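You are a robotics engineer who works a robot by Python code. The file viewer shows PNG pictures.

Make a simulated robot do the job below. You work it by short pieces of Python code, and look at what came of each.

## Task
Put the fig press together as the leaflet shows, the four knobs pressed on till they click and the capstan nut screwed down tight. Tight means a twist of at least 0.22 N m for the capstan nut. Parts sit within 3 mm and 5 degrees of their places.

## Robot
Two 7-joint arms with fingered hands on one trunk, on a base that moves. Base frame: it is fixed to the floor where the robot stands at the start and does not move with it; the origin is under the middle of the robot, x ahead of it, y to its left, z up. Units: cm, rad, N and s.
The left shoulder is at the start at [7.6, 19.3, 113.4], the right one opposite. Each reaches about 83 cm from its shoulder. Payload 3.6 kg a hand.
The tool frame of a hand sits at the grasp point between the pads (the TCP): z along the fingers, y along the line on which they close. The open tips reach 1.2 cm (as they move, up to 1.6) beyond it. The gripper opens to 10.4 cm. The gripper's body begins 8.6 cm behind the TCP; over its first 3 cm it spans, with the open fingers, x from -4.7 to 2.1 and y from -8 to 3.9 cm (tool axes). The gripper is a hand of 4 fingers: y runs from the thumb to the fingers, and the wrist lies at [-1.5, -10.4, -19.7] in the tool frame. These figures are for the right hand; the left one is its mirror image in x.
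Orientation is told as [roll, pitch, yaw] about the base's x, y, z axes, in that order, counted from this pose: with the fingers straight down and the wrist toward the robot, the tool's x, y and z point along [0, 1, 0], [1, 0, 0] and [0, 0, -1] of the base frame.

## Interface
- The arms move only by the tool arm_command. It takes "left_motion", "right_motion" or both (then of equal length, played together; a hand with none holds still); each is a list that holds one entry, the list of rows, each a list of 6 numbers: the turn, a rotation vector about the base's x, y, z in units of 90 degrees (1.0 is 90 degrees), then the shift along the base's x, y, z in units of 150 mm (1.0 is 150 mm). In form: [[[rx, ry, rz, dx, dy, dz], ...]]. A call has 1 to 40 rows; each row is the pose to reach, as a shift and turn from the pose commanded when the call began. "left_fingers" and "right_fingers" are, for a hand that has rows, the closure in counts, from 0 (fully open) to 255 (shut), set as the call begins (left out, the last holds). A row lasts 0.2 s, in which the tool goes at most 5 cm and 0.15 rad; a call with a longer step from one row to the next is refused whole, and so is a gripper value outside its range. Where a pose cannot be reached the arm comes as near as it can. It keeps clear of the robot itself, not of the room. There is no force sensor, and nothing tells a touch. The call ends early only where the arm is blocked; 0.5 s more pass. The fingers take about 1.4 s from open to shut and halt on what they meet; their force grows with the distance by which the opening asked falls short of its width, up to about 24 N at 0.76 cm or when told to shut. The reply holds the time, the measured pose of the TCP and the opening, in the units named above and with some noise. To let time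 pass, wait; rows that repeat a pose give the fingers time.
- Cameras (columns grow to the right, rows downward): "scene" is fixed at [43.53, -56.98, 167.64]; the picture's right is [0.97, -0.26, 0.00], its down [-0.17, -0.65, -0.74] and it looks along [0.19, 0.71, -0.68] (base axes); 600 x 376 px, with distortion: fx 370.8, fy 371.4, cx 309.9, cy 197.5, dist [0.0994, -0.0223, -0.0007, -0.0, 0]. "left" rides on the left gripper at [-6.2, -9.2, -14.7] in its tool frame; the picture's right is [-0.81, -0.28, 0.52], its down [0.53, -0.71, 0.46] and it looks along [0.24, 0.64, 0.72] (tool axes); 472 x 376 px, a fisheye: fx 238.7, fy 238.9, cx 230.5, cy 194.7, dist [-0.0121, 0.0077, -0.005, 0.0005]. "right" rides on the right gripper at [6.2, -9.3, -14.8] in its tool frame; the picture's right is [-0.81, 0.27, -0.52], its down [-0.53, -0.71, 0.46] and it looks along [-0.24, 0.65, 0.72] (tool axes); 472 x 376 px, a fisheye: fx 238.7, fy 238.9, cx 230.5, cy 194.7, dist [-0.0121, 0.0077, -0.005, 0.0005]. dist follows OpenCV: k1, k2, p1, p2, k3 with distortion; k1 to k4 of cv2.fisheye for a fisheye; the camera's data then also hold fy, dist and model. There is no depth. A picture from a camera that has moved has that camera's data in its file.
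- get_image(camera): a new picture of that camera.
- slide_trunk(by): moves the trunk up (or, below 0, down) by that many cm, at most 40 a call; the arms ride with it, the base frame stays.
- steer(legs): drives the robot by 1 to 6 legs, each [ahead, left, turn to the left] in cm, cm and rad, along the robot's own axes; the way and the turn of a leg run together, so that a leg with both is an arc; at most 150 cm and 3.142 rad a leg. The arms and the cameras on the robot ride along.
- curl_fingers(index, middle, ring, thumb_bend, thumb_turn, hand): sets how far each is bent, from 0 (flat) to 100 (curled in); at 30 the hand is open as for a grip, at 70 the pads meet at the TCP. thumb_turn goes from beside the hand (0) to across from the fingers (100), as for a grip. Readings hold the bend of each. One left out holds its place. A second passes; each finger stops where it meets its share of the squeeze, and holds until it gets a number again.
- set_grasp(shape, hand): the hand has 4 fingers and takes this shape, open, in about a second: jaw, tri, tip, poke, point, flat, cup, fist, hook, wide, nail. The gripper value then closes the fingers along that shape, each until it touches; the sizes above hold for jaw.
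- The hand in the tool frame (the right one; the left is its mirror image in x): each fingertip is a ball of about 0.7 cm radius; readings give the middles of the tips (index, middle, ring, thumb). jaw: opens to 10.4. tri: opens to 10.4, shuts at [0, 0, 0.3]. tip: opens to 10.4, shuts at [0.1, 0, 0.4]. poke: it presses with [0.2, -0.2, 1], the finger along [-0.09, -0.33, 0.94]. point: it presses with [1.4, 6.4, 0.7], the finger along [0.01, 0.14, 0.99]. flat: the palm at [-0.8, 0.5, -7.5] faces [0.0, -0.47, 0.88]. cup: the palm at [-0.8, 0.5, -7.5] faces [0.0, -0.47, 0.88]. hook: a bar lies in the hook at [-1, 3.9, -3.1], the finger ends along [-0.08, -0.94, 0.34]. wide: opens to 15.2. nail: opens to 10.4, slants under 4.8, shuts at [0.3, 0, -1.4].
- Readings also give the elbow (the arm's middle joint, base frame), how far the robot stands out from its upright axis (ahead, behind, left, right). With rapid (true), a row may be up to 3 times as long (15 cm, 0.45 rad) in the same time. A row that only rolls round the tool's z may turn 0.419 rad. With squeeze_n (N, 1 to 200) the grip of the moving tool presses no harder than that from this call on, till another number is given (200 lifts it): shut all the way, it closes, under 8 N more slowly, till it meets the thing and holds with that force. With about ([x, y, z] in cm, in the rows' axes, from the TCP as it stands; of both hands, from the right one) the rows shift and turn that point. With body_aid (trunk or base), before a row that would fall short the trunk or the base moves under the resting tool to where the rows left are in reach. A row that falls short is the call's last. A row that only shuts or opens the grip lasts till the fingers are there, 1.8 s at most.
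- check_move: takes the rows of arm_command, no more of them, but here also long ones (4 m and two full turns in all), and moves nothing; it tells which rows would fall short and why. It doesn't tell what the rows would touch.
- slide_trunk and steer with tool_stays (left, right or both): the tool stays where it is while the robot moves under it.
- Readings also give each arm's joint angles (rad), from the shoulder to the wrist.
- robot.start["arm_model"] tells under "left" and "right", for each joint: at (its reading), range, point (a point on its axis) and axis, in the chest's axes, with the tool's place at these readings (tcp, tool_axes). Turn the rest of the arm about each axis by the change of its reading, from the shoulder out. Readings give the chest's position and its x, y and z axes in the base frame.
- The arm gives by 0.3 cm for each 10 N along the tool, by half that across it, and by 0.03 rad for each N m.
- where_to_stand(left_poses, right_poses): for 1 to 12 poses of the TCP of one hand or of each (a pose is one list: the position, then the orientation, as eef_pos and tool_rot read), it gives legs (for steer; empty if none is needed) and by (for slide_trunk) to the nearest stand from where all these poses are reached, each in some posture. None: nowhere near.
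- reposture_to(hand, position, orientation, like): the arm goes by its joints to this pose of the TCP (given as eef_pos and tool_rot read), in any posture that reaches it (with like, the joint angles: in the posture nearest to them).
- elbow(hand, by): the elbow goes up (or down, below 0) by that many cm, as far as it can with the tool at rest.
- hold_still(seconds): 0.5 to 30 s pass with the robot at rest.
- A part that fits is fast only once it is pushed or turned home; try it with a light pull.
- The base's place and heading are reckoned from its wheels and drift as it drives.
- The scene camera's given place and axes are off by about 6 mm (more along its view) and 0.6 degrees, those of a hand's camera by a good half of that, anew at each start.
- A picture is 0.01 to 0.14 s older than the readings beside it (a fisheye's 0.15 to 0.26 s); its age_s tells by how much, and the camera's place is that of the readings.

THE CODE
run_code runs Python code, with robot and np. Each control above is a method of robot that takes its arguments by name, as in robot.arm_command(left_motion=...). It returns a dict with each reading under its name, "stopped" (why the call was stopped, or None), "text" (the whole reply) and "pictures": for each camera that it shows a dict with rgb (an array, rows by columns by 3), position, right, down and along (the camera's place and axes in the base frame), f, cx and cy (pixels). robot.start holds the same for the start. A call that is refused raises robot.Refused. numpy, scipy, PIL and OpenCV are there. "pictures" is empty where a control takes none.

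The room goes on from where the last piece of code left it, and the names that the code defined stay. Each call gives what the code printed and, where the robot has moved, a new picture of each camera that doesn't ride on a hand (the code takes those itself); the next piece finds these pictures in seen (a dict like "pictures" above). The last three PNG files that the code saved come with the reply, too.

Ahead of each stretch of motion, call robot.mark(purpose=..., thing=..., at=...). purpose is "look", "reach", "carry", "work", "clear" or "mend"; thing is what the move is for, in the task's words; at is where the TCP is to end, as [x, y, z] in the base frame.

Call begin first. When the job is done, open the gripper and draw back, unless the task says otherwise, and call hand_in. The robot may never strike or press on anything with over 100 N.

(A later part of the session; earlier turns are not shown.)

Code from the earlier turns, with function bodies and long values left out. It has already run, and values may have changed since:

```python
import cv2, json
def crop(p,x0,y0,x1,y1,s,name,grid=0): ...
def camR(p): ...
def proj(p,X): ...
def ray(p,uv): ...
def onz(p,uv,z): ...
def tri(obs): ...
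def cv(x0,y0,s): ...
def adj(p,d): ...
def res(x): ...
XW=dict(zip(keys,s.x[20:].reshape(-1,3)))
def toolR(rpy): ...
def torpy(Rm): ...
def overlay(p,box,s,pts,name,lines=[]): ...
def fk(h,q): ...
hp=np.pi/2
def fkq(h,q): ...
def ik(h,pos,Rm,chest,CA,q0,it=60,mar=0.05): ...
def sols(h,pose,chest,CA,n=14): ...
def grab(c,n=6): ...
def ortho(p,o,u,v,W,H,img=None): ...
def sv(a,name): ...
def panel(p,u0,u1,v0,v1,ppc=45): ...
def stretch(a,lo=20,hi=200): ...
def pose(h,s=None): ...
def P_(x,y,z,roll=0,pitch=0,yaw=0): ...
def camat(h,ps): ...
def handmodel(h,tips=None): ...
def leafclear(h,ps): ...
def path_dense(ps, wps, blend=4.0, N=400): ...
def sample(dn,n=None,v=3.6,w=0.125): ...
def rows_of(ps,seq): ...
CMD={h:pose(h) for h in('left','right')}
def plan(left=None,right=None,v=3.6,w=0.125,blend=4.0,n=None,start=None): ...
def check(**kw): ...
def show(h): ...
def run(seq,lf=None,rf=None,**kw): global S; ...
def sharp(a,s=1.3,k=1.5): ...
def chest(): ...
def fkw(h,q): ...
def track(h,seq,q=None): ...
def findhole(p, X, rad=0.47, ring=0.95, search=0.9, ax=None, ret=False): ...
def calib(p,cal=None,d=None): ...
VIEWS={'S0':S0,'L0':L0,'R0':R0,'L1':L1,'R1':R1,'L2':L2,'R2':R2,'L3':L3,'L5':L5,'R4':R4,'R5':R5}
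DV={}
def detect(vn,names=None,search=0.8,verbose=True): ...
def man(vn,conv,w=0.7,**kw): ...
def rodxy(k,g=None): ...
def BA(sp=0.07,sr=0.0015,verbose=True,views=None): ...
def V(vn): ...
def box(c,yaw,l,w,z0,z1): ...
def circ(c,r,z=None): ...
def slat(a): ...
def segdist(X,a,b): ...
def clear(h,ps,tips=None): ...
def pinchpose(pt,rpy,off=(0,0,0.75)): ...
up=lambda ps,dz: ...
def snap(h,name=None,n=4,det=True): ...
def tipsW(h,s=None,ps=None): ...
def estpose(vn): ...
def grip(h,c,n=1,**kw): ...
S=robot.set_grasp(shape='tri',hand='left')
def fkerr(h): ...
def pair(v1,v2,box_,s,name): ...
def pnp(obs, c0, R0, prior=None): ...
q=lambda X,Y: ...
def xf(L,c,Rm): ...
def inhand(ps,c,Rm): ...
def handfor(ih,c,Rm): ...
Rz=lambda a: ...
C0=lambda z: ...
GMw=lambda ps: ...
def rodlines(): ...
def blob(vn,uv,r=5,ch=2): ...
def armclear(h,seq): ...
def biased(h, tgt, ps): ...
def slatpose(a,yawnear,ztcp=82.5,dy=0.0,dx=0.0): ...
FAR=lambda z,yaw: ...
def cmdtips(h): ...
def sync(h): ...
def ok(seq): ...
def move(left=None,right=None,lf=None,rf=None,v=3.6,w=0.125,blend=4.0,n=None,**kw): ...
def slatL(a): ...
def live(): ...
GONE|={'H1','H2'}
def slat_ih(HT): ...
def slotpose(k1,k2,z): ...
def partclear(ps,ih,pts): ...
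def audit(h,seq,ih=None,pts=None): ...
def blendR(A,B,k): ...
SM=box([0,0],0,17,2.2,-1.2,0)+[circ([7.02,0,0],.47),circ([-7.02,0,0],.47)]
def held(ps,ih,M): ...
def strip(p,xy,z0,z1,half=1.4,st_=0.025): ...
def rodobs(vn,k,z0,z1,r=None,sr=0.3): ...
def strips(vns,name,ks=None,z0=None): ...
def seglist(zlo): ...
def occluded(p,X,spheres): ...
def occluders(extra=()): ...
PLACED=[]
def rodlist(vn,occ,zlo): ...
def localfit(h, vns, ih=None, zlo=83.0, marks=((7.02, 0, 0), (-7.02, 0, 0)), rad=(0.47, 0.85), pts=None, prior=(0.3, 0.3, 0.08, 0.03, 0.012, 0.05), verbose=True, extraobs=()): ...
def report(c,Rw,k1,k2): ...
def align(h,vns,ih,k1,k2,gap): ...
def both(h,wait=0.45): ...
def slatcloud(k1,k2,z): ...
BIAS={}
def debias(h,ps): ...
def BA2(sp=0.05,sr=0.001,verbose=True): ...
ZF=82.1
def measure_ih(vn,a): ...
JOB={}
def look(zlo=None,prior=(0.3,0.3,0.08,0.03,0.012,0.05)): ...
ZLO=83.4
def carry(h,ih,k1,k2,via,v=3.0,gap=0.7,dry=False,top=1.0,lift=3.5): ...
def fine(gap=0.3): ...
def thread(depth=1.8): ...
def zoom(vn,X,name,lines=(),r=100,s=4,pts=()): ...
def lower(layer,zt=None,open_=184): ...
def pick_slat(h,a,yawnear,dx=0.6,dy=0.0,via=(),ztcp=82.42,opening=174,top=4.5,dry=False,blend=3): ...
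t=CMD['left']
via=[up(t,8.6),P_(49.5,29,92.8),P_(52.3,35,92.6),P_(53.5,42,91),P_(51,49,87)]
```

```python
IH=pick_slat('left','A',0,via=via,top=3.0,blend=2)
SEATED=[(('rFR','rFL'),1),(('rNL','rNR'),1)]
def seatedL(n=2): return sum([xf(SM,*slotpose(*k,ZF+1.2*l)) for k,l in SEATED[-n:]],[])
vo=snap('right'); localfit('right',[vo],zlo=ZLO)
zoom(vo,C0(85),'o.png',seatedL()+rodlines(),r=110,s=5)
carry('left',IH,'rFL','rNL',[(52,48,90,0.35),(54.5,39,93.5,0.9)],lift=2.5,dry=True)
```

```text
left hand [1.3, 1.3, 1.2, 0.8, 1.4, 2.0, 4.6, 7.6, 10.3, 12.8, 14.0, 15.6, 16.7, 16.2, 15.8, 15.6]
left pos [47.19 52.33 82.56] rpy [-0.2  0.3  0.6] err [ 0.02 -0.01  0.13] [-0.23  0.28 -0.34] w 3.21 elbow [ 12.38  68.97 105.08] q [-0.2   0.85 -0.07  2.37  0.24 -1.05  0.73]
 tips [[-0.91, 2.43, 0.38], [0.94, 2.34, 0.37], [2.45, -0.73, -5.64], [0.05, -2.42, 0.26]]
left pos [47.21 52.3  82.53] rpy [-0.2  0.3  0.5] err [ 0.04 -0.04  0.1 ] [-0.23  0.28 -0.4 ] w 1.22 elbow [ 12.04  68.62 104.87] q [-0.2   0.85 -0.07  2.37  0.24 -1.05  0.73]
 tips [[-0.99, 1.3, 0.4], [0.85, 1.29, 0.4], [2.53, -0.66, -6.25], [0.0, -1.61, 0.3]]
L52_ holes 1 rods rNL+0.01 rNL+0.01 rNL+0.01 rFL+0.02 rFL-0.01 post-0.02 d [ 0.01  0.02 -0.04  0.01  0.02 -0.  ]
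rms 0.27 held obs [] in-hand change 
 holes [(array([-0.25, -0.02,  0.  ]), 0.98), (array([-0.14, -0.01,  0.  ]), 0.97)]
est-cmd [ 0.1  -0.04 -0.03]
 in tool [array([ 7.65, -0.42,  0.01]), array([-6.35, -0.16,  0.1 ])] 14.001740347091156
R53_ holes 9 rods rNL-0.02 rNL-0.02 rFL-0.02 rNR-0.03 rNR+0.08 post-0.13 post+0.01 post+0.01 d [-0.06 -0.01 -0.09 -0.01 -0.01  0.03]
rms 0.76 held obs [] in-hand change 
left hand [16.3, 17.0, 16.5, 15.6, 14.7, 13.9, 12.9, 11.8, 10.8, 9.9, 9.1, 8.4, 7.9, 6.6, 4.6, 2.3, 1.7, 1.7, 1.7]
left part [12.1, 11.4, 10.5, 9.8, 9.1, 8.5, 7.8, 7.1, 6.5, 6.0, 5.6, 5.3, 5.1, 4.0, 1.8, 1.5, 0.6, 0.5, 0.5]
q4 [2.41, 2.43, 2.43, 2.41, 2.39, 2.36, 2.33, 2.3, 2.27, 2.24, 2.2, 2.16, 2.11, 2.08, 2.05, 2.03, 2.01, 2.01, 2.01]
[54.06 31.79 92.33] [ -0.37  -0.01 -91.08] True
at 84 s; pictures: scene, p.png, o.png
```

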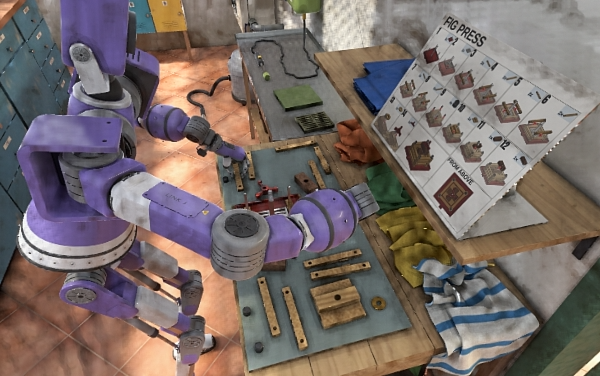

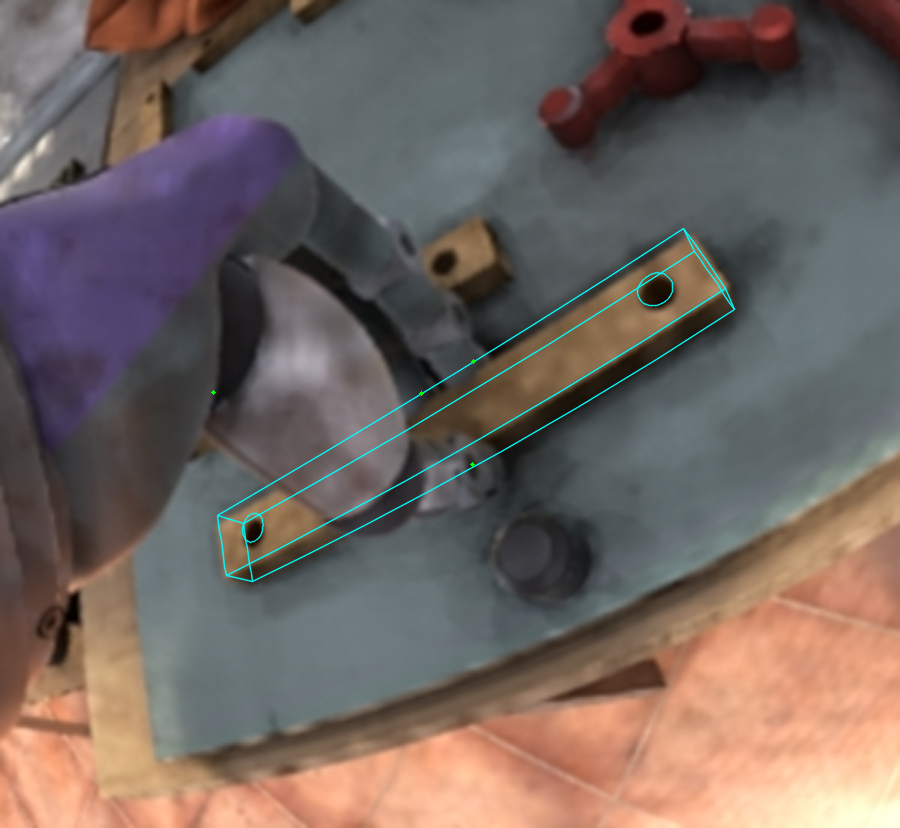

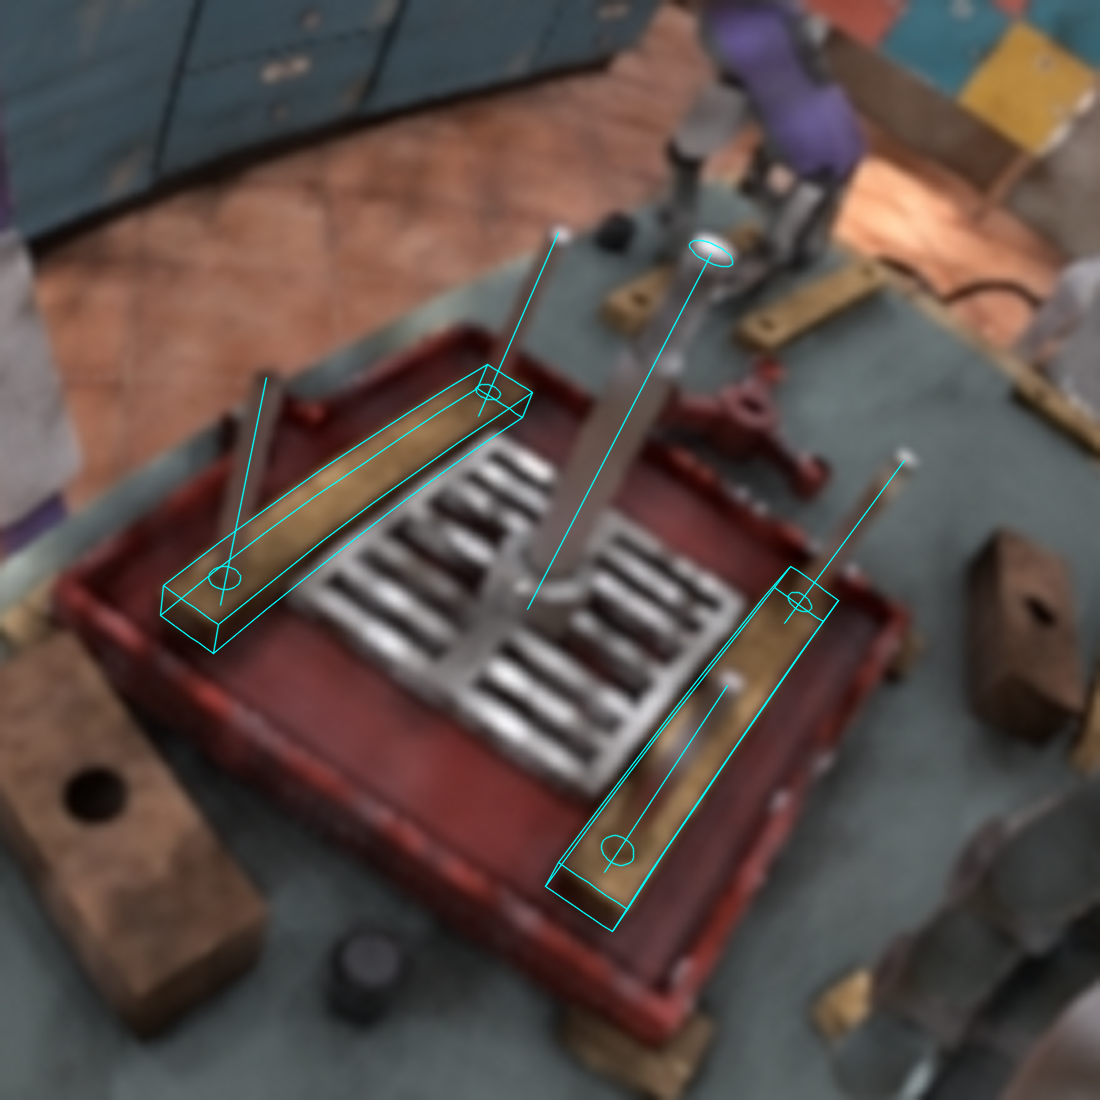

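```python
ZLO=83.6
carry('left',IH,'rFL','rNL',[(52,48,90,0.35),(54.5,39,93.5,0.9)],lift=2.5,gap=0.6)
```

```text
left hand [16.3, 17.0, 16.5, 15.6, 14.7, 13.9, 12.9, 11.8, 10.8, 9.9, 9.1, 8.4, 7.9, 6.6, 4.6, 2.2, 1.7, 1.7, 1.7]
left part [12.1, 11.4, 10.5, 9.8, 9.1, 8.5, 7.8, 7.1, 6.5, 6.0, 5.6, 5.3, 5.1, 4.0, 1.8, 1.4, 0.5, 0.4, 0.4]
q4 [2.41, 2.43, 2.43, 2.41, 2.39, 2.36, 2.33, 2.3, 2.27, 2.24, 2.2, 2.16, 2.11, 2.08, 2.05, 2.03, 2.01, 2.01, 2.01]
[54.06 31.79 92.23] [ -0.37  -0.01 -91.08] True
left pos [54.   31.64 92.3 ] rpy [ -0.4   0.  -90.9] err [-0.06 -0.15  0.07] [0.01 0.03 0.21] w 1.22 elbow [ 37.65  62.8  103.96] q [ 0.98  0.66 -0.76  2.01  1.32 -1.4  -0.62]
L54_ holes 6 rods rNL-0.01 rFL+0.00 rFL+0.00 rNR+0.03 rNR-0.01 d [-0.05  0.06  0.06  0.12 -0.03 -0.03]
R55_ holes 9 rods rNL+0.03 rNL+0.02 rFL-0.03 rNR+0.02 rNR+0.10 post+0.01 post+0.01 d [-0.07 -0.02 -0.07 -0.02 -0.01  0.03]
rms 0.52 held obs [('L54_', 7.02), ('R55_', -7.02)] in-hand change [-0.05 -0.02  0.08  0.   -0.    0.38]
 hole bottom - rod tip rFL [-0.29 -0.06  0.72]
 hole bottom - rod tip rNL [-0.32 -0.17  0.75]
 slat rpy [0.2  0.13 0.42]
 tips [[-0.78, 1.33, 0.41], [0.79, 1.2, 0.37], [2.49, -0.33, -6.61], [-0.03, -1.54, 0.29]]
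at 88 s; pictures: scene, st.png, p.png
```

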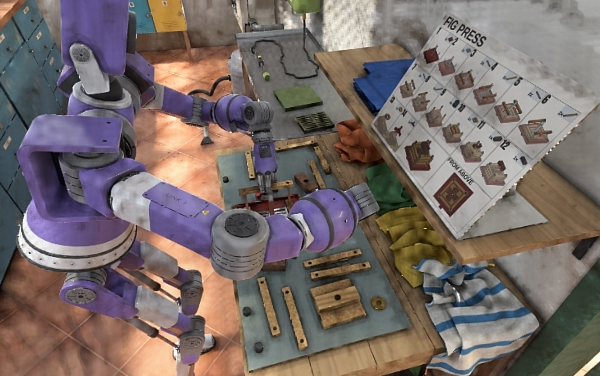

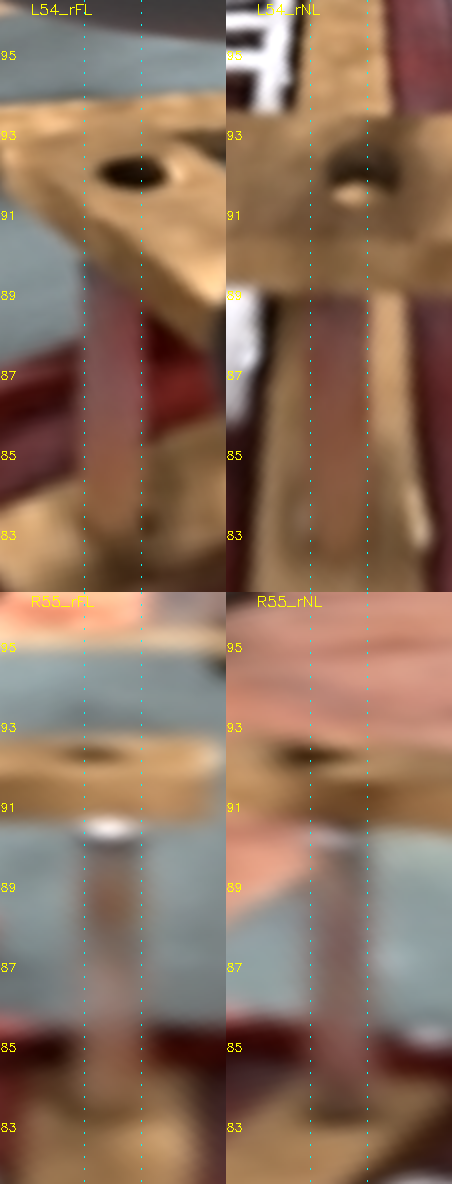

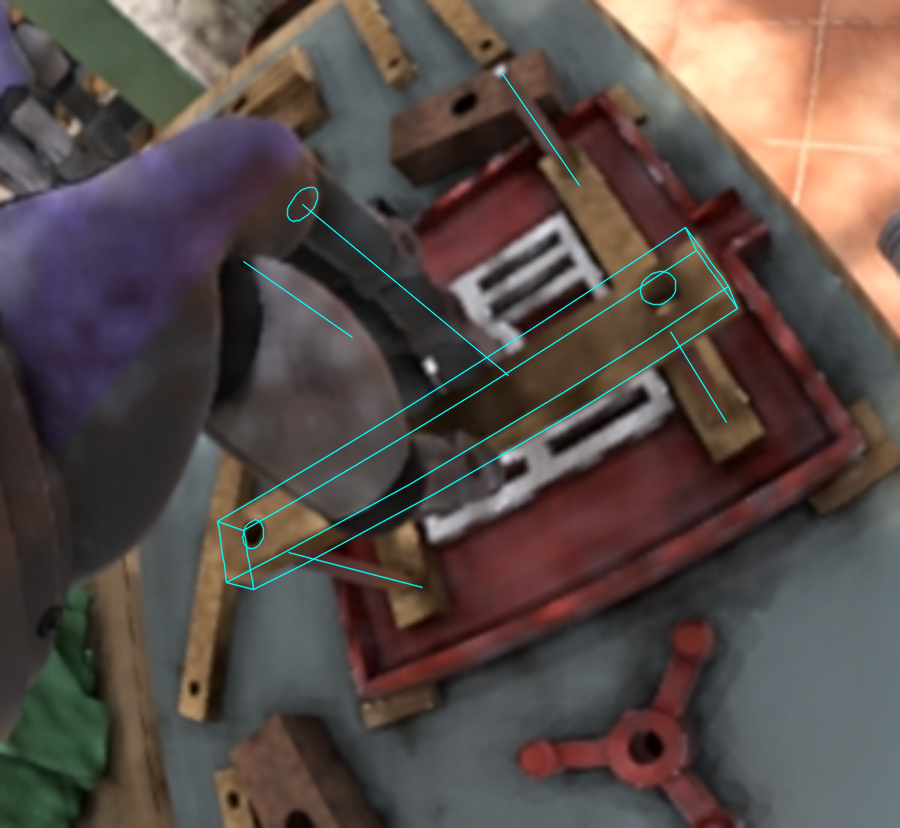

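```python
def findrim(p,X,rad=0.47,search=0.6,ax=None):
    # far rim of a hole: the top face is lighter than the inner wall
    e1,e2=(np.array([1.,0,0]),np.array([0,1.,0])) if ax is None else ax
    st_=0.03; n=int((search+rad+0.3)/st_)+1; g=np.arange(-n,n+1)*st_; A,B=np.meshgrid(g,g)
    m=proj(p,X+A.reshape(-1,1)*e1+B.reshape(-1,1)*e2).reshape(len(g),len(g),2).astype(np.float32)
    f=p['f32'].astype(np.float32); im=np.log(np.clip(cv2.remap(f.mean(2),m[...,0],m[...,1],cv2.INTER_CUBIC),0,None)+20)
    gy,gx=np.gradient(im,st_); v=X-p['position']; a0=np.arctan2(v@e2,v@e1); th=a0+np.linspace(-2.0,2.0,41)
    k=int(search/st_); I,J=np.meshgrid(np.arange(n-k,n+k+1),np.arange(n-k,n+k+1)); sc=0
    for t in th:
        mx=(I+rad/st_*np.cos(t)).astype(np.float32); my=(J+rad/st_*np.sin(t)).astype(np.float32)
        sc=sc+cv2.remap((gx*np.cos(t)+gy*np.sin(t)).astype(np.float32),mx,my,cv2.INTER_LINEAR)
    sc/=len(th); j,i=np.unravel_index(sc.argmax(),sc.shape); Y=X+(i-k)*st_*e1+(j-k)*st_*e2
    return proj(p,Y)[0],float(sc.max()),Y
vn=JOB['vns'][0]; c,Rw=JOB['c'],JOB['Rw']
for m in(7.02,-7.02):
    X=c+Rw@[m,0,0]; r=findhole(V(vn),X,ring=0.85); print(m,proj(V(vn),X)[0],r and r[:3],findrim(V(vn),X)[:2],findrim(V(vn),X)[2]-X)
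ps=estpose(vn); zoom(vn,c+Rw@[-7,0,0],'p.png',held(ps,JOB['ih'],SM)[6:],r=30,s=14)
```

```text
7.02 [163.91 277.62] (array([163.85, 277.64]), 0.945297122001648, 96.66720581054688) (array([164.4 , 277.67]), 4.019462585449219) [-0.06  0.03  0.  ]
-7.02 [298.92 195.51] (array([300.82, 196.19]), 0.75715172290802, 44.75477600097656) (array([300.21, 198.27]), 2.1119449138641357) [0.03 0.27 0.  ]
at 88 s; pictures: p.png
```

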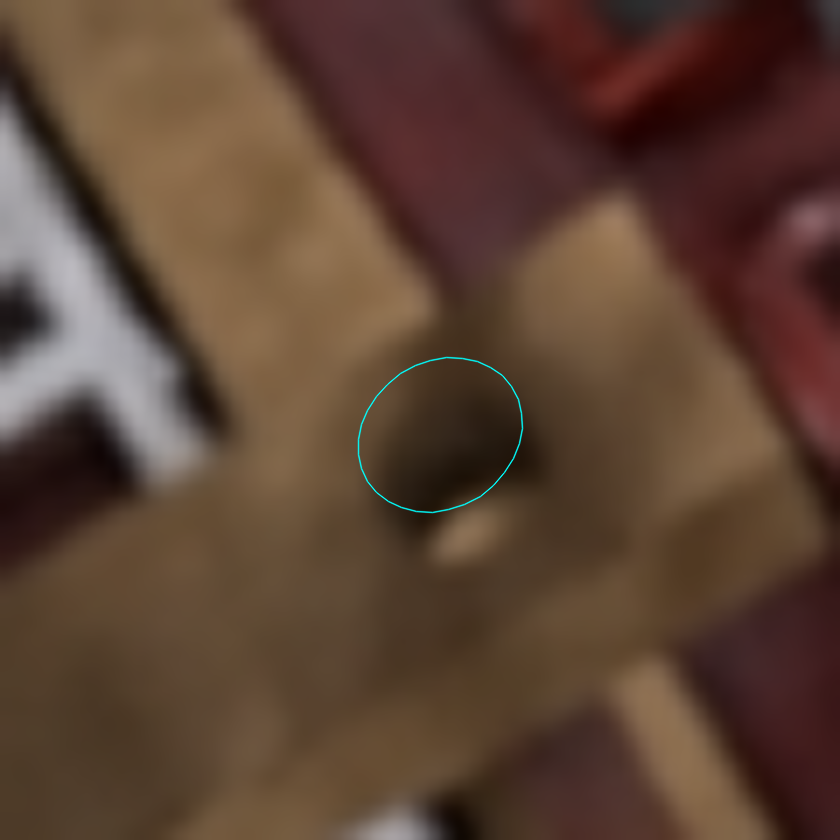

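```python
def heldobs(vn,h,ih,marks=((7.02,0,0),(-7.02,0,0)),rad=0.47):
    ps=estpose(vn); Rw=ps[1]@ih[1]; p=V(vn); out=[]
    for m in marks:
        X=ps[0]+ps[1]@(ih[0]+ih[1]@m); r=findhole(p,X,rad,0.85,search=0.7,ax=(Rw[:,0],Rw[:,1]))
        if not(r and r[1]>0.78 and r[2]>25) or r[1]<0.88:
            q=findrim(p,X,rad,ax=(Rw[:,0],Rw[:,1])); print('  rim',m[0],q[0],round(q[1],1),r and r[:2])
            if q[1]>1.2: out.append((vn,np.array(m,float),q[0],0.25 if (r and r[1]>0.78) else 0.45))
    return out
def refit(vns,zlo=None,prior=(0.3,0.3,0.08,0.03,0.012,0.05)):
    h=JOB['h']; DV.setdefault(vns[0],np.zeros(6))
    ih,c,Rw=localfit(h,vns,JOB['ih'],zlo=zlo or ZLO,prior=prior,extraobs=heldobs(vns[0],h,JOB['ih'])); report(c,Rw,*JOB['k'])
    JOB.update(vns=vns,ih=ih,c=c,Rw=Rw); strips(vns,'st.png',list(JOB['k'])); print(' tips',S[h+'_fingertips'])
    ps=estpose(vns[0]); overlay(V(vns[0]),(80,100,380,376),3,[],'p.png',held(ps,ih,SM)+rodlines())
def look(**kw): refit(both(JOB['h'],0),**kw)
refit(JOB['vns']); fine()
```

```text
rim -7.02 [300.23 198.26] 2.1 (array([300.81, 196.19]), 0.7579872012138367)
L54_ holes 6 rods rFL+0.00 rNR+0.00 rNR+0.00 d [-0.07  0.06  0.05  0.12 -0.05 -0.03]
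R55_ holes 9 rods rNL+0.03 rNL+0.00 rFL-0.02 rNR+0.02 rNR+0.13 post+0.01 post-0.01 d [-0.06 -0.02 -0.07 -0.02  0.01  0.01]
rms 0.61 held obs [('L54_', -7.02), ('L54_', 7.02), ('R55_', -7.02)] in-hand change [ 0.    0.11 -0.02 -0.01 -0.27 -0.87]
 hole bottom - rod tip rFL [-0.29 -0.06  0.73]
 hole bottom - rod tip rNL [-0.33  0.04  0.69]
 slat rpy [ 0.19 -0.16 -0.45]
 tips [[-0.78, 1.33, 0.41], [0.79, 1.2, 0.37], [2.49, -0.33, -6.61], [-0.03, -1.54, 0.29]]
corr [ 0.32  0.01 -0.4 ]
left pos [54.37 31.85 91.82] rpy [ -0.5   0.  -90.9] err [-0.01  0.05 -0.  ] [ 0.2  -0.01 -0.2 ] w 1.22 elbow [ 37.24  62.6  103.74] q [ 0.98  0.65 -0.76  1.99  1.32 -1.4  -0.64]
  rim -7.02 [300.61 198.2 ] 2.3 (array([300.73, 196.22]), 0.8067285418510437)
L56_ holes 7 rods rFL-0.01 rNR-0.03 rNR-0.06 d [-0.27 -0.04  0.23 -0.03 -0.02  0.04]
R57_ holes 9 rods rNL-0.02 rFL-0.03 rNR+0.02 rNR+0.10 post-0.01 post+0.01 d [-0.07 -0.01 -0.07 -0.01 -0.01  0.05]
rms 0.91 held obs [('L56_', -7.02), ('L56_', 7.02), ('L56_', -7.02), ('R57_', -7.02)] in-hand change [-0.04 -0.02  0.01 -0.    0.09  0.03]
 hole bottom - rod tip rFL [-0.03 -0.08  0.28]
 hole bottom - rod tip rNL [-0.07  0.03  0.28]
 slat rpy [ 0.19 -0.01 -0.45]
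 tips [[-0.78, 1.33, 0.41], [0.79, 1.2, 0.37], [2.49, -0.33, -6.61], [-0.03, -1.54, 0.29]]
at 89 s; pictures: scene, st.png, p.png
```

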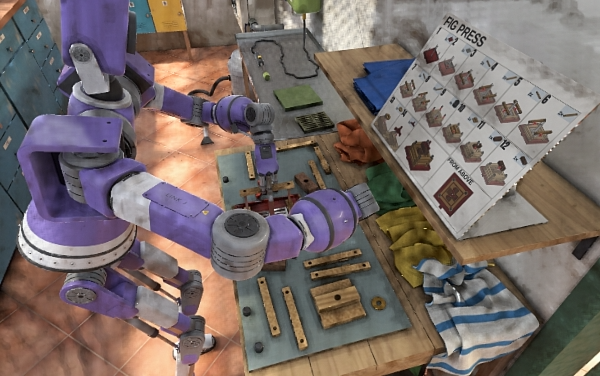

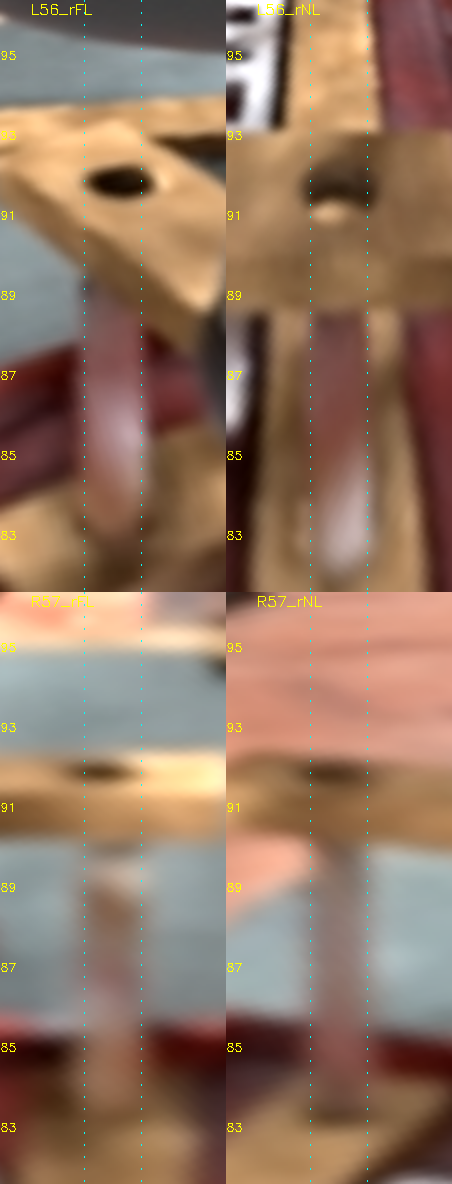

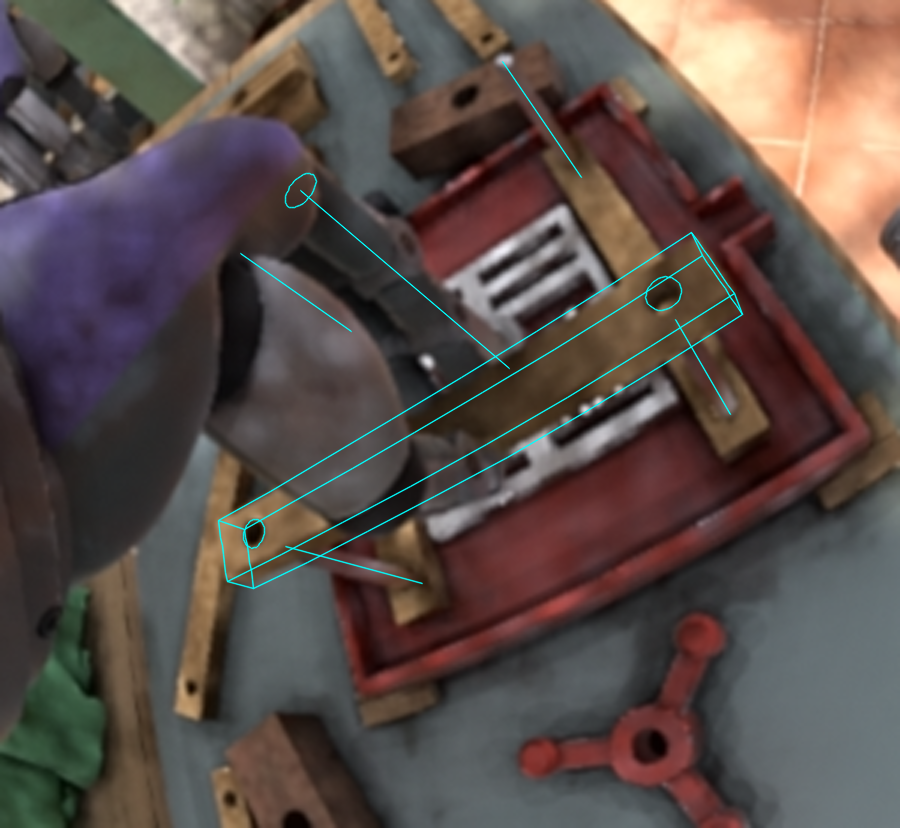

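```python
print(VIEWS['L56_']['position']-VIEWS['L54_']['position'],DV['L54_'],DV['L56_'])
def predict(vn,vrest):
    DV[vn]=DV[vrest].copy(); ps=estpose(vn); ih=JOB['ih']; c,Rw=ps[0]+ps[1]@ih[0],ps[1]@ih[1]; report(c,Rw,*JOB['k']); JOB.update(c=c,Rw=Rw)
predict('L56_','L54_')
```

```text
[ 0.53  0.1  -0.61] [-0.07  0.06  0.05  0.   -0.   -0.  ] [-0.27 -0.04  0.23 -0.   -0.    0.  ]
 hole bottom - rod tip rFL [0.17 0.05 0.08]
 hole bottom - rod tip rNL [0.13 0.16 0.08]
 slat rpy [ 0.34 -0.04 -0.52]
at 89 s; pictures: none, as the robot has not moved
```

```python
def thread(depth=1.8,corr=True):
    h=JOB['h']; t=align(h,JOB['vns'],JOB['ih'],*JOB['k'],0.12) if corr else up(CMD[h],-0.15); print('corr',t[0]-CMD[h][0])
    seq={h:[t]+[up(t,-d) for d in(0.35,0.85,1.35,depth)]}
    if not ok(seq): raise RuntimeError('reach')
    run(seq); print(' tips',S[h+'_fingertips'],'fk',fkerr(h))
    vns=both(h,0); DV[vns[1]]=DV[JOB['vns'][1]].copy(); DV[vns[0]]=np.zeros(6); ps=estpose(vns[0])
    overlay(V(vns[0]),(80,100,380,376),3,[],'p.png',held(ps,JOB['ih'],SM)+rodlines())
    zoom(vns[1],slotpose(*JOB['k'],90)[0],'o.png',held(ps,JOB['ih'],SM)+rodlines())
def fine(gap=0.3):
    h=JOB['h']; t=align(h,JOB['vns'],JOB['ih'],*JOB['k'],gap); print('corr',t[0]-CMD[h][0])
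    seq={h:[t,t,t]}
    if not ok(seq): raise RuntimeError('reach')
    run(seq); look()
thread(corr=False)
```

```text
corr [ 0.    0.   -0.15]
left pos [54.3  31.64 89.92] rpy [ -0.4   0.  -90.8] err [-0.08 -0.16  0.05] [ 0.2  -0.12 -0.09] w 1.22 elbow [ 36.8   62.42 103.07] q [ 0.95  0.65 -0.77  1.96  1.3  -1.36 -0.68]
 tips [[-0.78, 1.33, 0.41], [0.79, 1.2, 0.37], [2.49, -0.33, -6.61], [-0.03, -1.54, 0.29]] fk [ 0.19 -0.03  0.12]
at 90 s; pictures: scene, p.png, o.png
```

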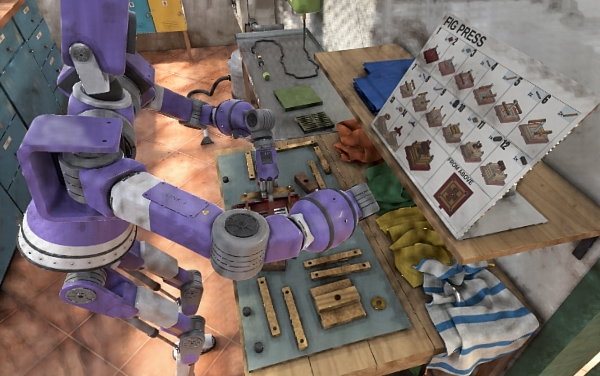

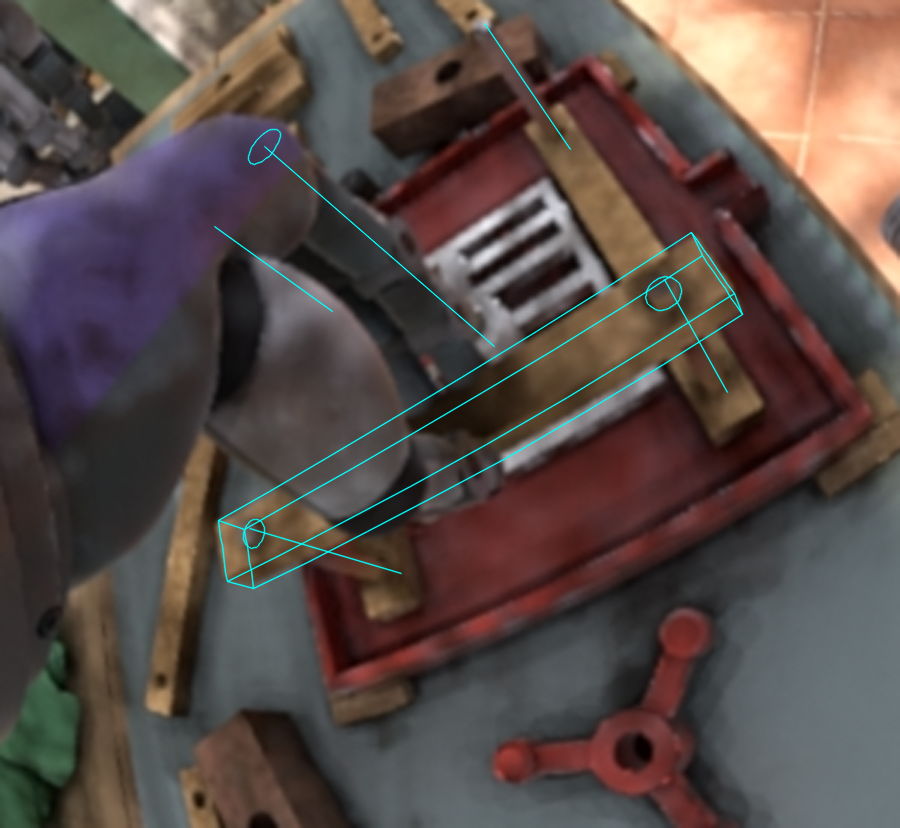

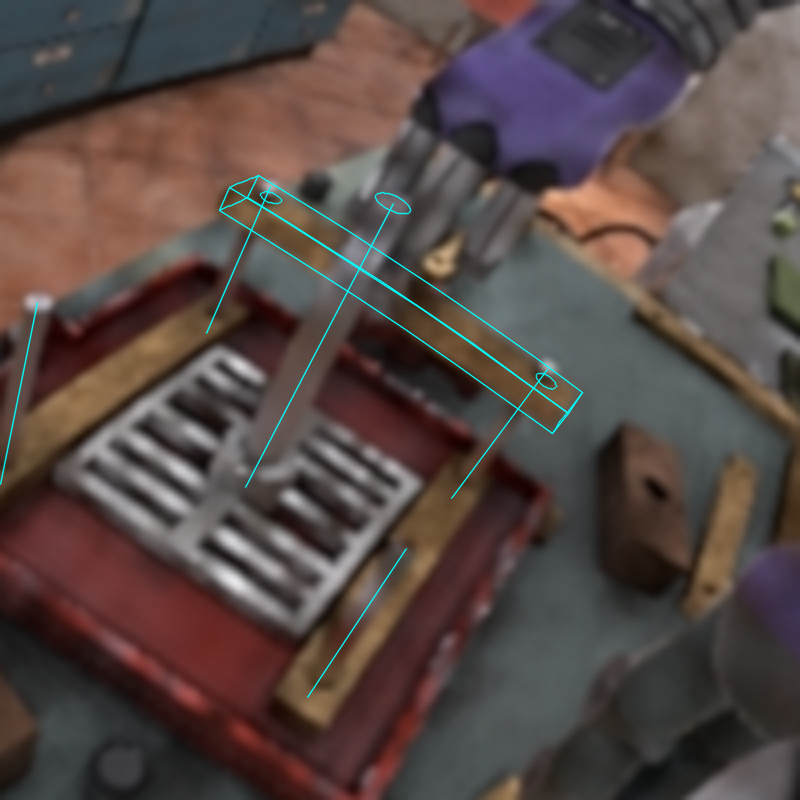

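```python
def lower(layer,zt=None,open_=180):
    h=JOB['h']; ih=JOB['ih']; z=zt if zt is not None else ZF+1.2*layer+0.1+ih[0][2]
    t=CMD[h]; move(**{h:(np.array([t[0][0],t[0][1],z]),t[1])},v=1.8)
    print(' tips',S[h+'_fingertips'],'fk',fkerr(h))
    robot.mark(purpose="clear",thing="slat",at=[*t[0][:2].tolist(),93.0])
    grip(h,open_)
    PLACED.append(slatcloud(*JOB['k'],ZF+1.2*layer)); SEATED.append((JOB['k'],layer))
lower(2)
t=CMD['left']; LHOV=P_(57,48,94.5,0,0,-0.45)
wp=[up(t,8.5),(np.array([55.5,39,94.5]),blendR(t[1],LHOV[1],0.3)),LHOV]
audit('left',plan(left=wp)); move(left=wp,lf=174)
IH=pick_slat('right','I',hp,dx=0.6,ztcp=82.42)
vo=snap('left'); localfit('left',[vo],zlo=84.8)
zoom(vo,C0(85),'o.png',seatedL(1)+rodlines(),r=110,s=5)
carry('right',IH,'rNR','rFR',[(66,9,92,0.3),(58,15,94,0.9)],dry=True)
```

```text
left pos [54.27 31.82 84.69] rpy [ -0.4   0.  -90.8] err [-0.11  0.02  0.1 ] [ 0.2  -0.12 -0.09] w 1.18 elbow [ 35.41  62.04 101.7 ] q [ 0.87  0.63 -0.81  1.86  1.25 -1.27 -0.78]
 tips [[-0.86, 1.23, 0.46], [1.02, 1.27, 0.38], [2.49, -0.33, -6.61], [-0.03, -1.54, 0.29]] fk [ 0.14 -0.01  0.24]
left pos [54.26 31.8  84.67] rpy [ -0.4   0.  -90.8] err [-0.12 -0.    0.08] [ 0.2  -0.12 -0.09] w 2.9 elbow [ 35.41  62.04 101.7 ] q [ 0.87  0.63 -0.81  1.86  1.25 -1.27 -0.78]
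left hand [1.3, 1.3, 2.3, 4.8, 6.0, 7.1, 8.2, 9.0, 9.9, 11.0, 12.3, 13.3, 13.8]
left pos [56.96 48.08 94.53] rpy [  0.   0. -26.] err [-0.04  0.08  0.03] [-0.   -0.   -0.17] w 3.09 elbow [ 26.86  72.47 109.01] q [ 0.57  1.07 -0.34  2.28  0.9  -1.19  0.36]
right hand [9.1, 8.4, 8.4, 8.4, 8.4, 8.4]
right pos [68.48  6.56 82.44] rpy [ 0.1 -0.1 91.3] err [ 0.   -0.08  0.13] [0.11 0.12 0.05] w 3.35 elbow [ 44.69 -10.32 113.92] q [ 1.55  0.68 -1.61  1.02  2.17 -1.05 -1.56]
 tips [[0.74, 2.27, 0.36], [-0.83, 2.35, 0.42], [-2.5, -0.81, -5.46], [0.03, -2.53, 0.32]]
right pos [68.41  6.7  82.36] rpy [ 0.  -0.1 91.3] err [-0.07  0.06  0.05] [0.06 0.   0.05] w 1.58 elbow [ 44.58 -10.49 113.71] q [ 1.55  0.68 -1.61  1.02  2.17 -1.05 -1.55]
 tips [[0.9, 1.4, 0.42], [-0.81, 1.29, 0.35], [-2.47, -0.66, -5.83], [-0.06, -1.54, 0.23]]
R60_ holes 3 rods rFL-0.02 rFR+0.00 rFR+0.00 rFR-0.01 rNR+0.02 rNR+0.04 post-0.05 post-0.01 post+0.01 d [ 0.01 -0.12 -0.04 -0.03 -0.03  0.07]
rms 0.53 held obs [] in-hand change 
 holes [(array([-0.01, -0.5 ,  0.  ]), 0.99), (array([-0.07,  0.3 ,  0.  ]), 0.98)]
est-cmd [-0.06  0.19  0.13]
 in tool [array([ 6.51, -0.53,  0.11]), array([-7.46,  0.25,  0.09])] 13.992899115652522
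L61_ holes 10 rods rNL+0.00 rNL-0.01 rFL+0.05 rFL+0.04 rFR-0.08 rFR-0.03 rFR+0.00 rNR-0.02 rNR+0.03 post+0.11 post-0.03 post-0.01 d [-0.08  0.11 -0.01  0.06  0.06  0.08]
rms 0.75 held obs [] in-hand change 
right hand [8.5, 8.3, 7.3, 6.6, 5.3, 4.2, 3.3, 3.4, 3.4, 2.2, 2.0, 2.0, 2.0]
right part [10.6, 10.4, 9.5, 8.3, 6.8, 5.3, 3.9, 2.7, 1.6, 1.3, 0.5, 0.4, 0.4]
q4 [1.07, 1.15, 1.27, 1.39, 1.53, 1.66, 1.78, 1.89, 1.98, 2.04, 2.03, 2.03, 2.03]
[54.4  18.07 92.24] [ 0.09  0.01 86.77] True
at 99 s; pictures: scene, p.png, o.png
```

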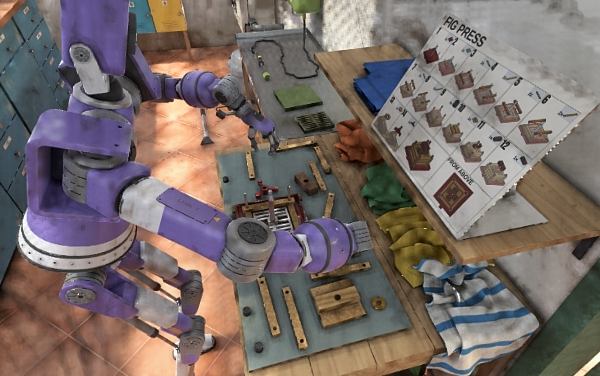

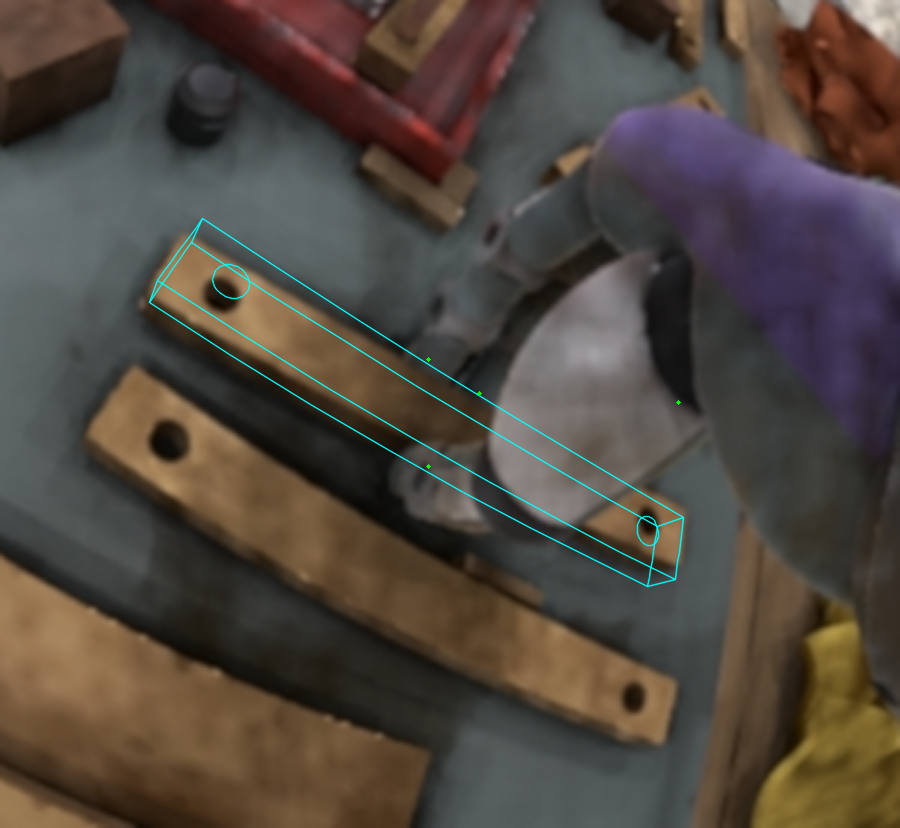

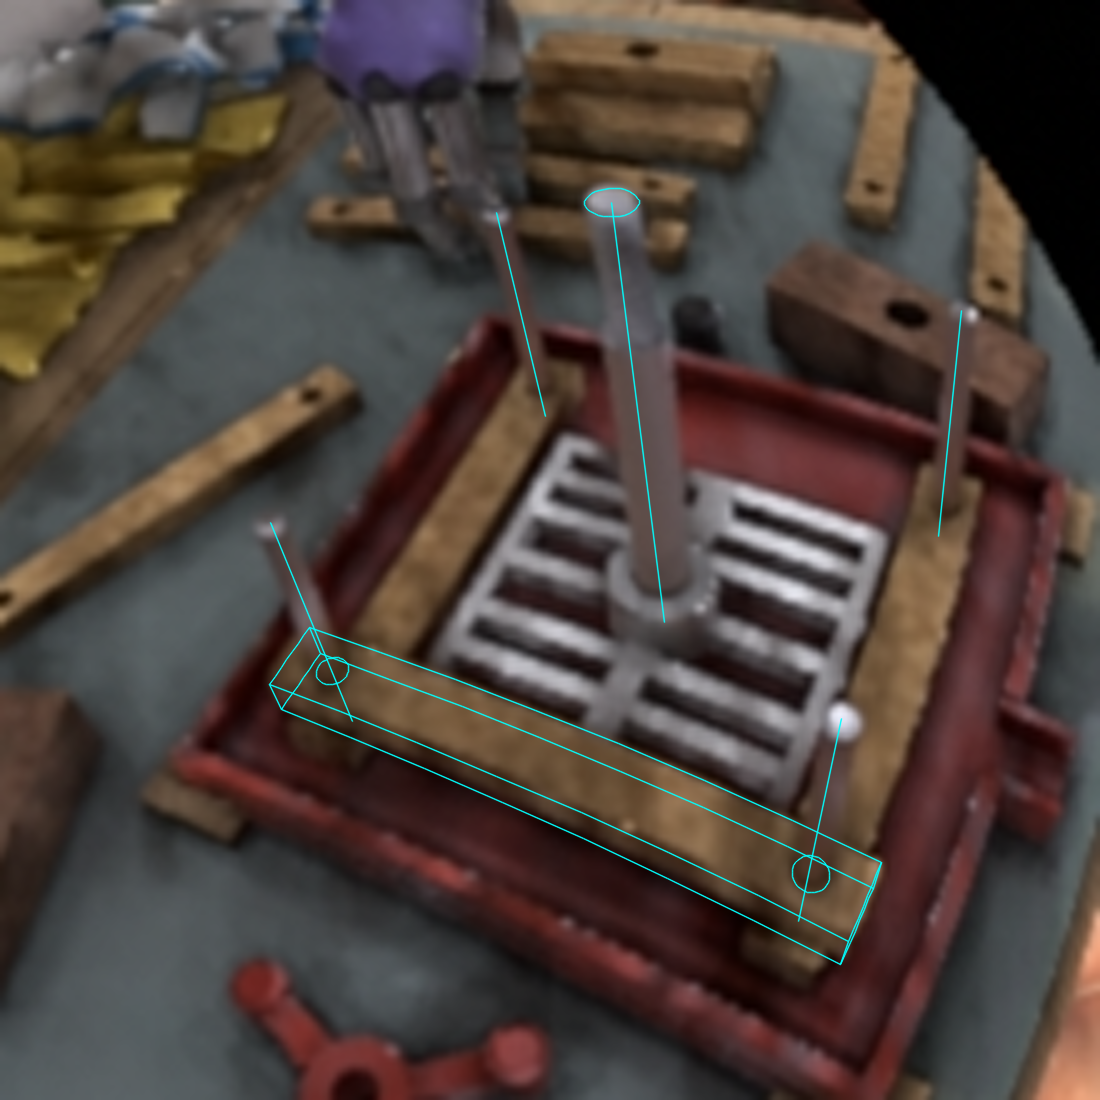

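```python
def relax(ih,k=0.5):
    x=ih[1][:,0]; a=np.arctan2(x[1],x[0]); Z=Rz(-a*k); return Z@ih[0],Z@ih[1]
carry('right',relax(IH),'rNR','rFR',[(66,9,92,0.3),(58,15,94,0.9)],gap=0.7)
```

```text
right hand [8.5, 8.3, 7.3, 6.6, 5.3, 4.2, 3.3, 3.4, 3.4, 2.2, 2.0, 2.0, 2.0]
right part [10.5, 10.2, 9.4, 8.2, 6.8, 5.3, 3.9, 2.7, 1.6, 1.3, 0.5, 0.4, 0.4]
q4 [1.07, 1.14, 1.27, 1.39, 1.52, 1.65, 1.77, 1.88, 1.97, 2.02, 2.02, 2.02, 2.02]
[54.4  18.07 92.24] [ 0.09  0.   88.37] True
right pos [54.45 18.08 92.35] rpy [ 0.1  0.2 88.4] err [0.05 0.01 0.11] [-0.23 -0.03 -0.02] w 1.24 elbow [ 41.64 -16.17 120.4 ] q [ 1.8   0.92 -1.8   2.02  1.7  -0.73 -0.6 ]
R62_ holes 4 rods rNL+0.03 rNL+0.14 d [-0.11 -0.05  0.04 -0.    0.01  0.43]
L63_ holes 7 rods rNL+0.03 rNL+0.00 rFL-0.07 rFL+0.02 rFR-0.02 rFR-0.02 rNR+0.02 rNR+0.00 post+0.09 post-0.05 post+0.00 d [-0.08  0.08 -0.01  0.07  0.06  0.08]
rms 0.80 held obs [('R62_', 7.02), ('R62_', -7.02), ('L63_', 7.02), ('L63_', -7.02)] in-hand change [ 0.03  0.02  0.04  0.   -0.02  0.55]
 hole bottom - rod tip rNR [-0.03 -0.15  0.7 ]
 hole bottom - rod tip rFR [0.   0.03 0.69]
 slat rpy [   0.17   -0.07 -179.28]
 tips [[0.87, 1.29, 0.42], [-0.57, 1.32, 0.38], [-2.5, -0.41, -6.47], [0.13, -1.64, 0.22]]
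at 102 s; pictures: scene, st.png, p.png
```

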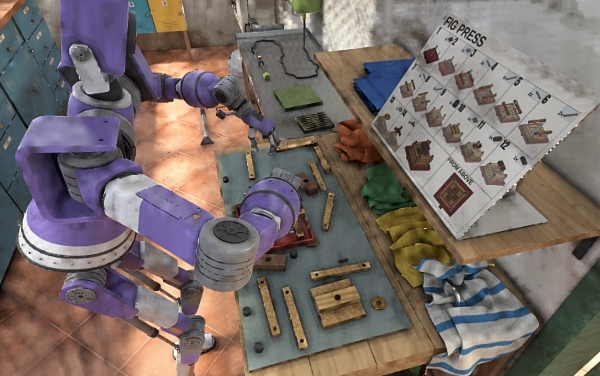

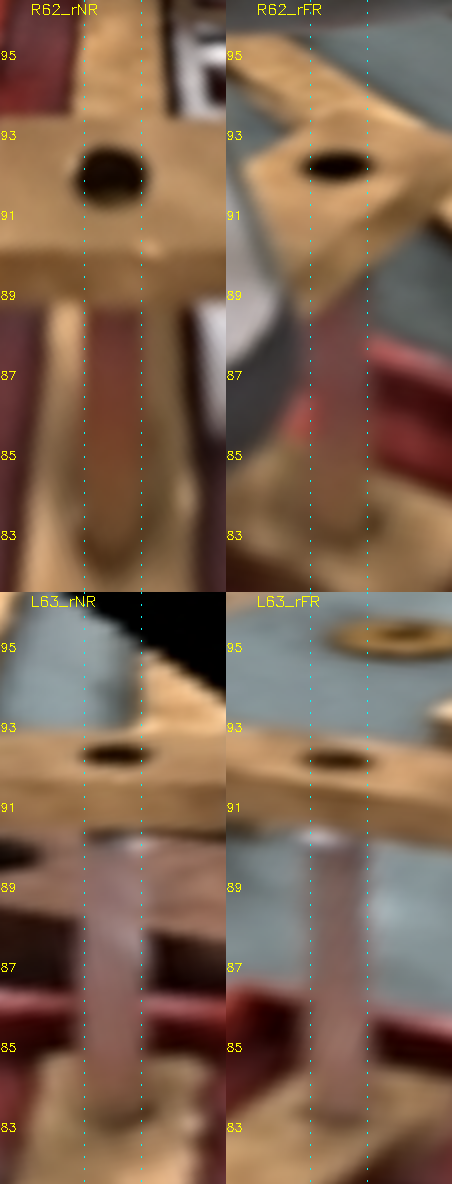

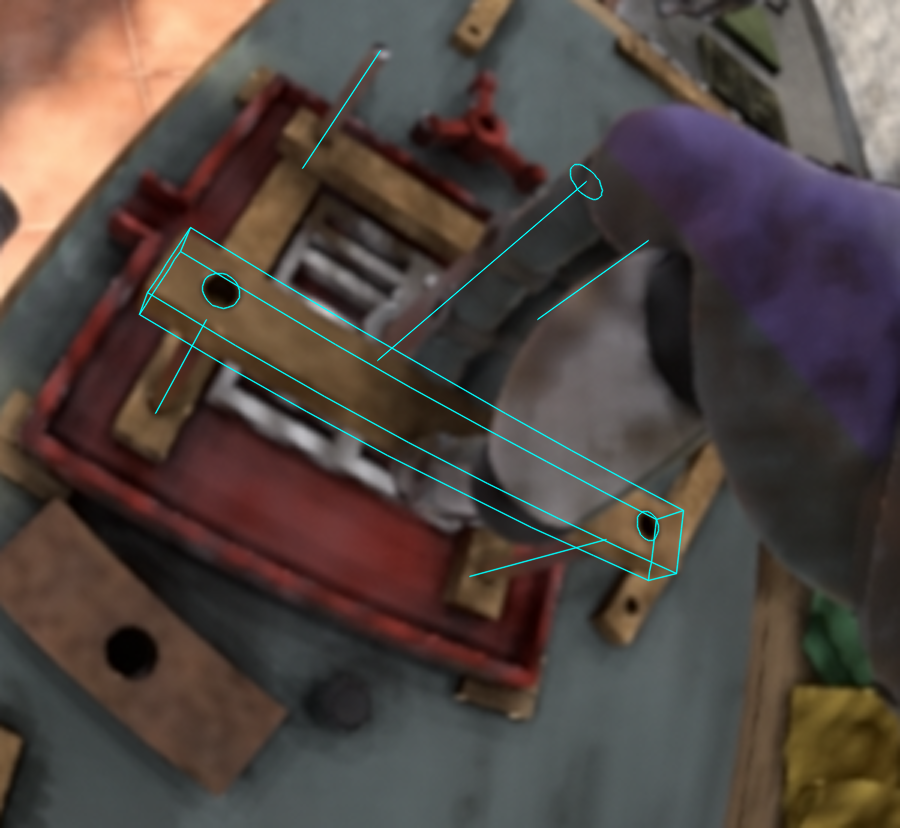

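```python
thread()
```

```text
corr [ 0.01  0.06 -0.58]
right pos [54.4  18.09 89.84] rpy [-0.1 -0.3 87.7] err [-0.02 -0.04 -0.03] [ 0.17 -0.09  0.1 ] w 1.24 elbow [ 41.31 -15.83 118.85] q [ 1.75  0.91 -1.81  1.98  1.67 -0.69 -0.62]
 tips [[0.87, 1.29, 0.42], [-0.57, 1.32, 0.38], [-2.5, -0.41, -6.47], [0.13, -1.64, 0.22]] fk [ 0.01 -0.15  0.01]
at 103 s; pictures: scene, p.png, o.png
```

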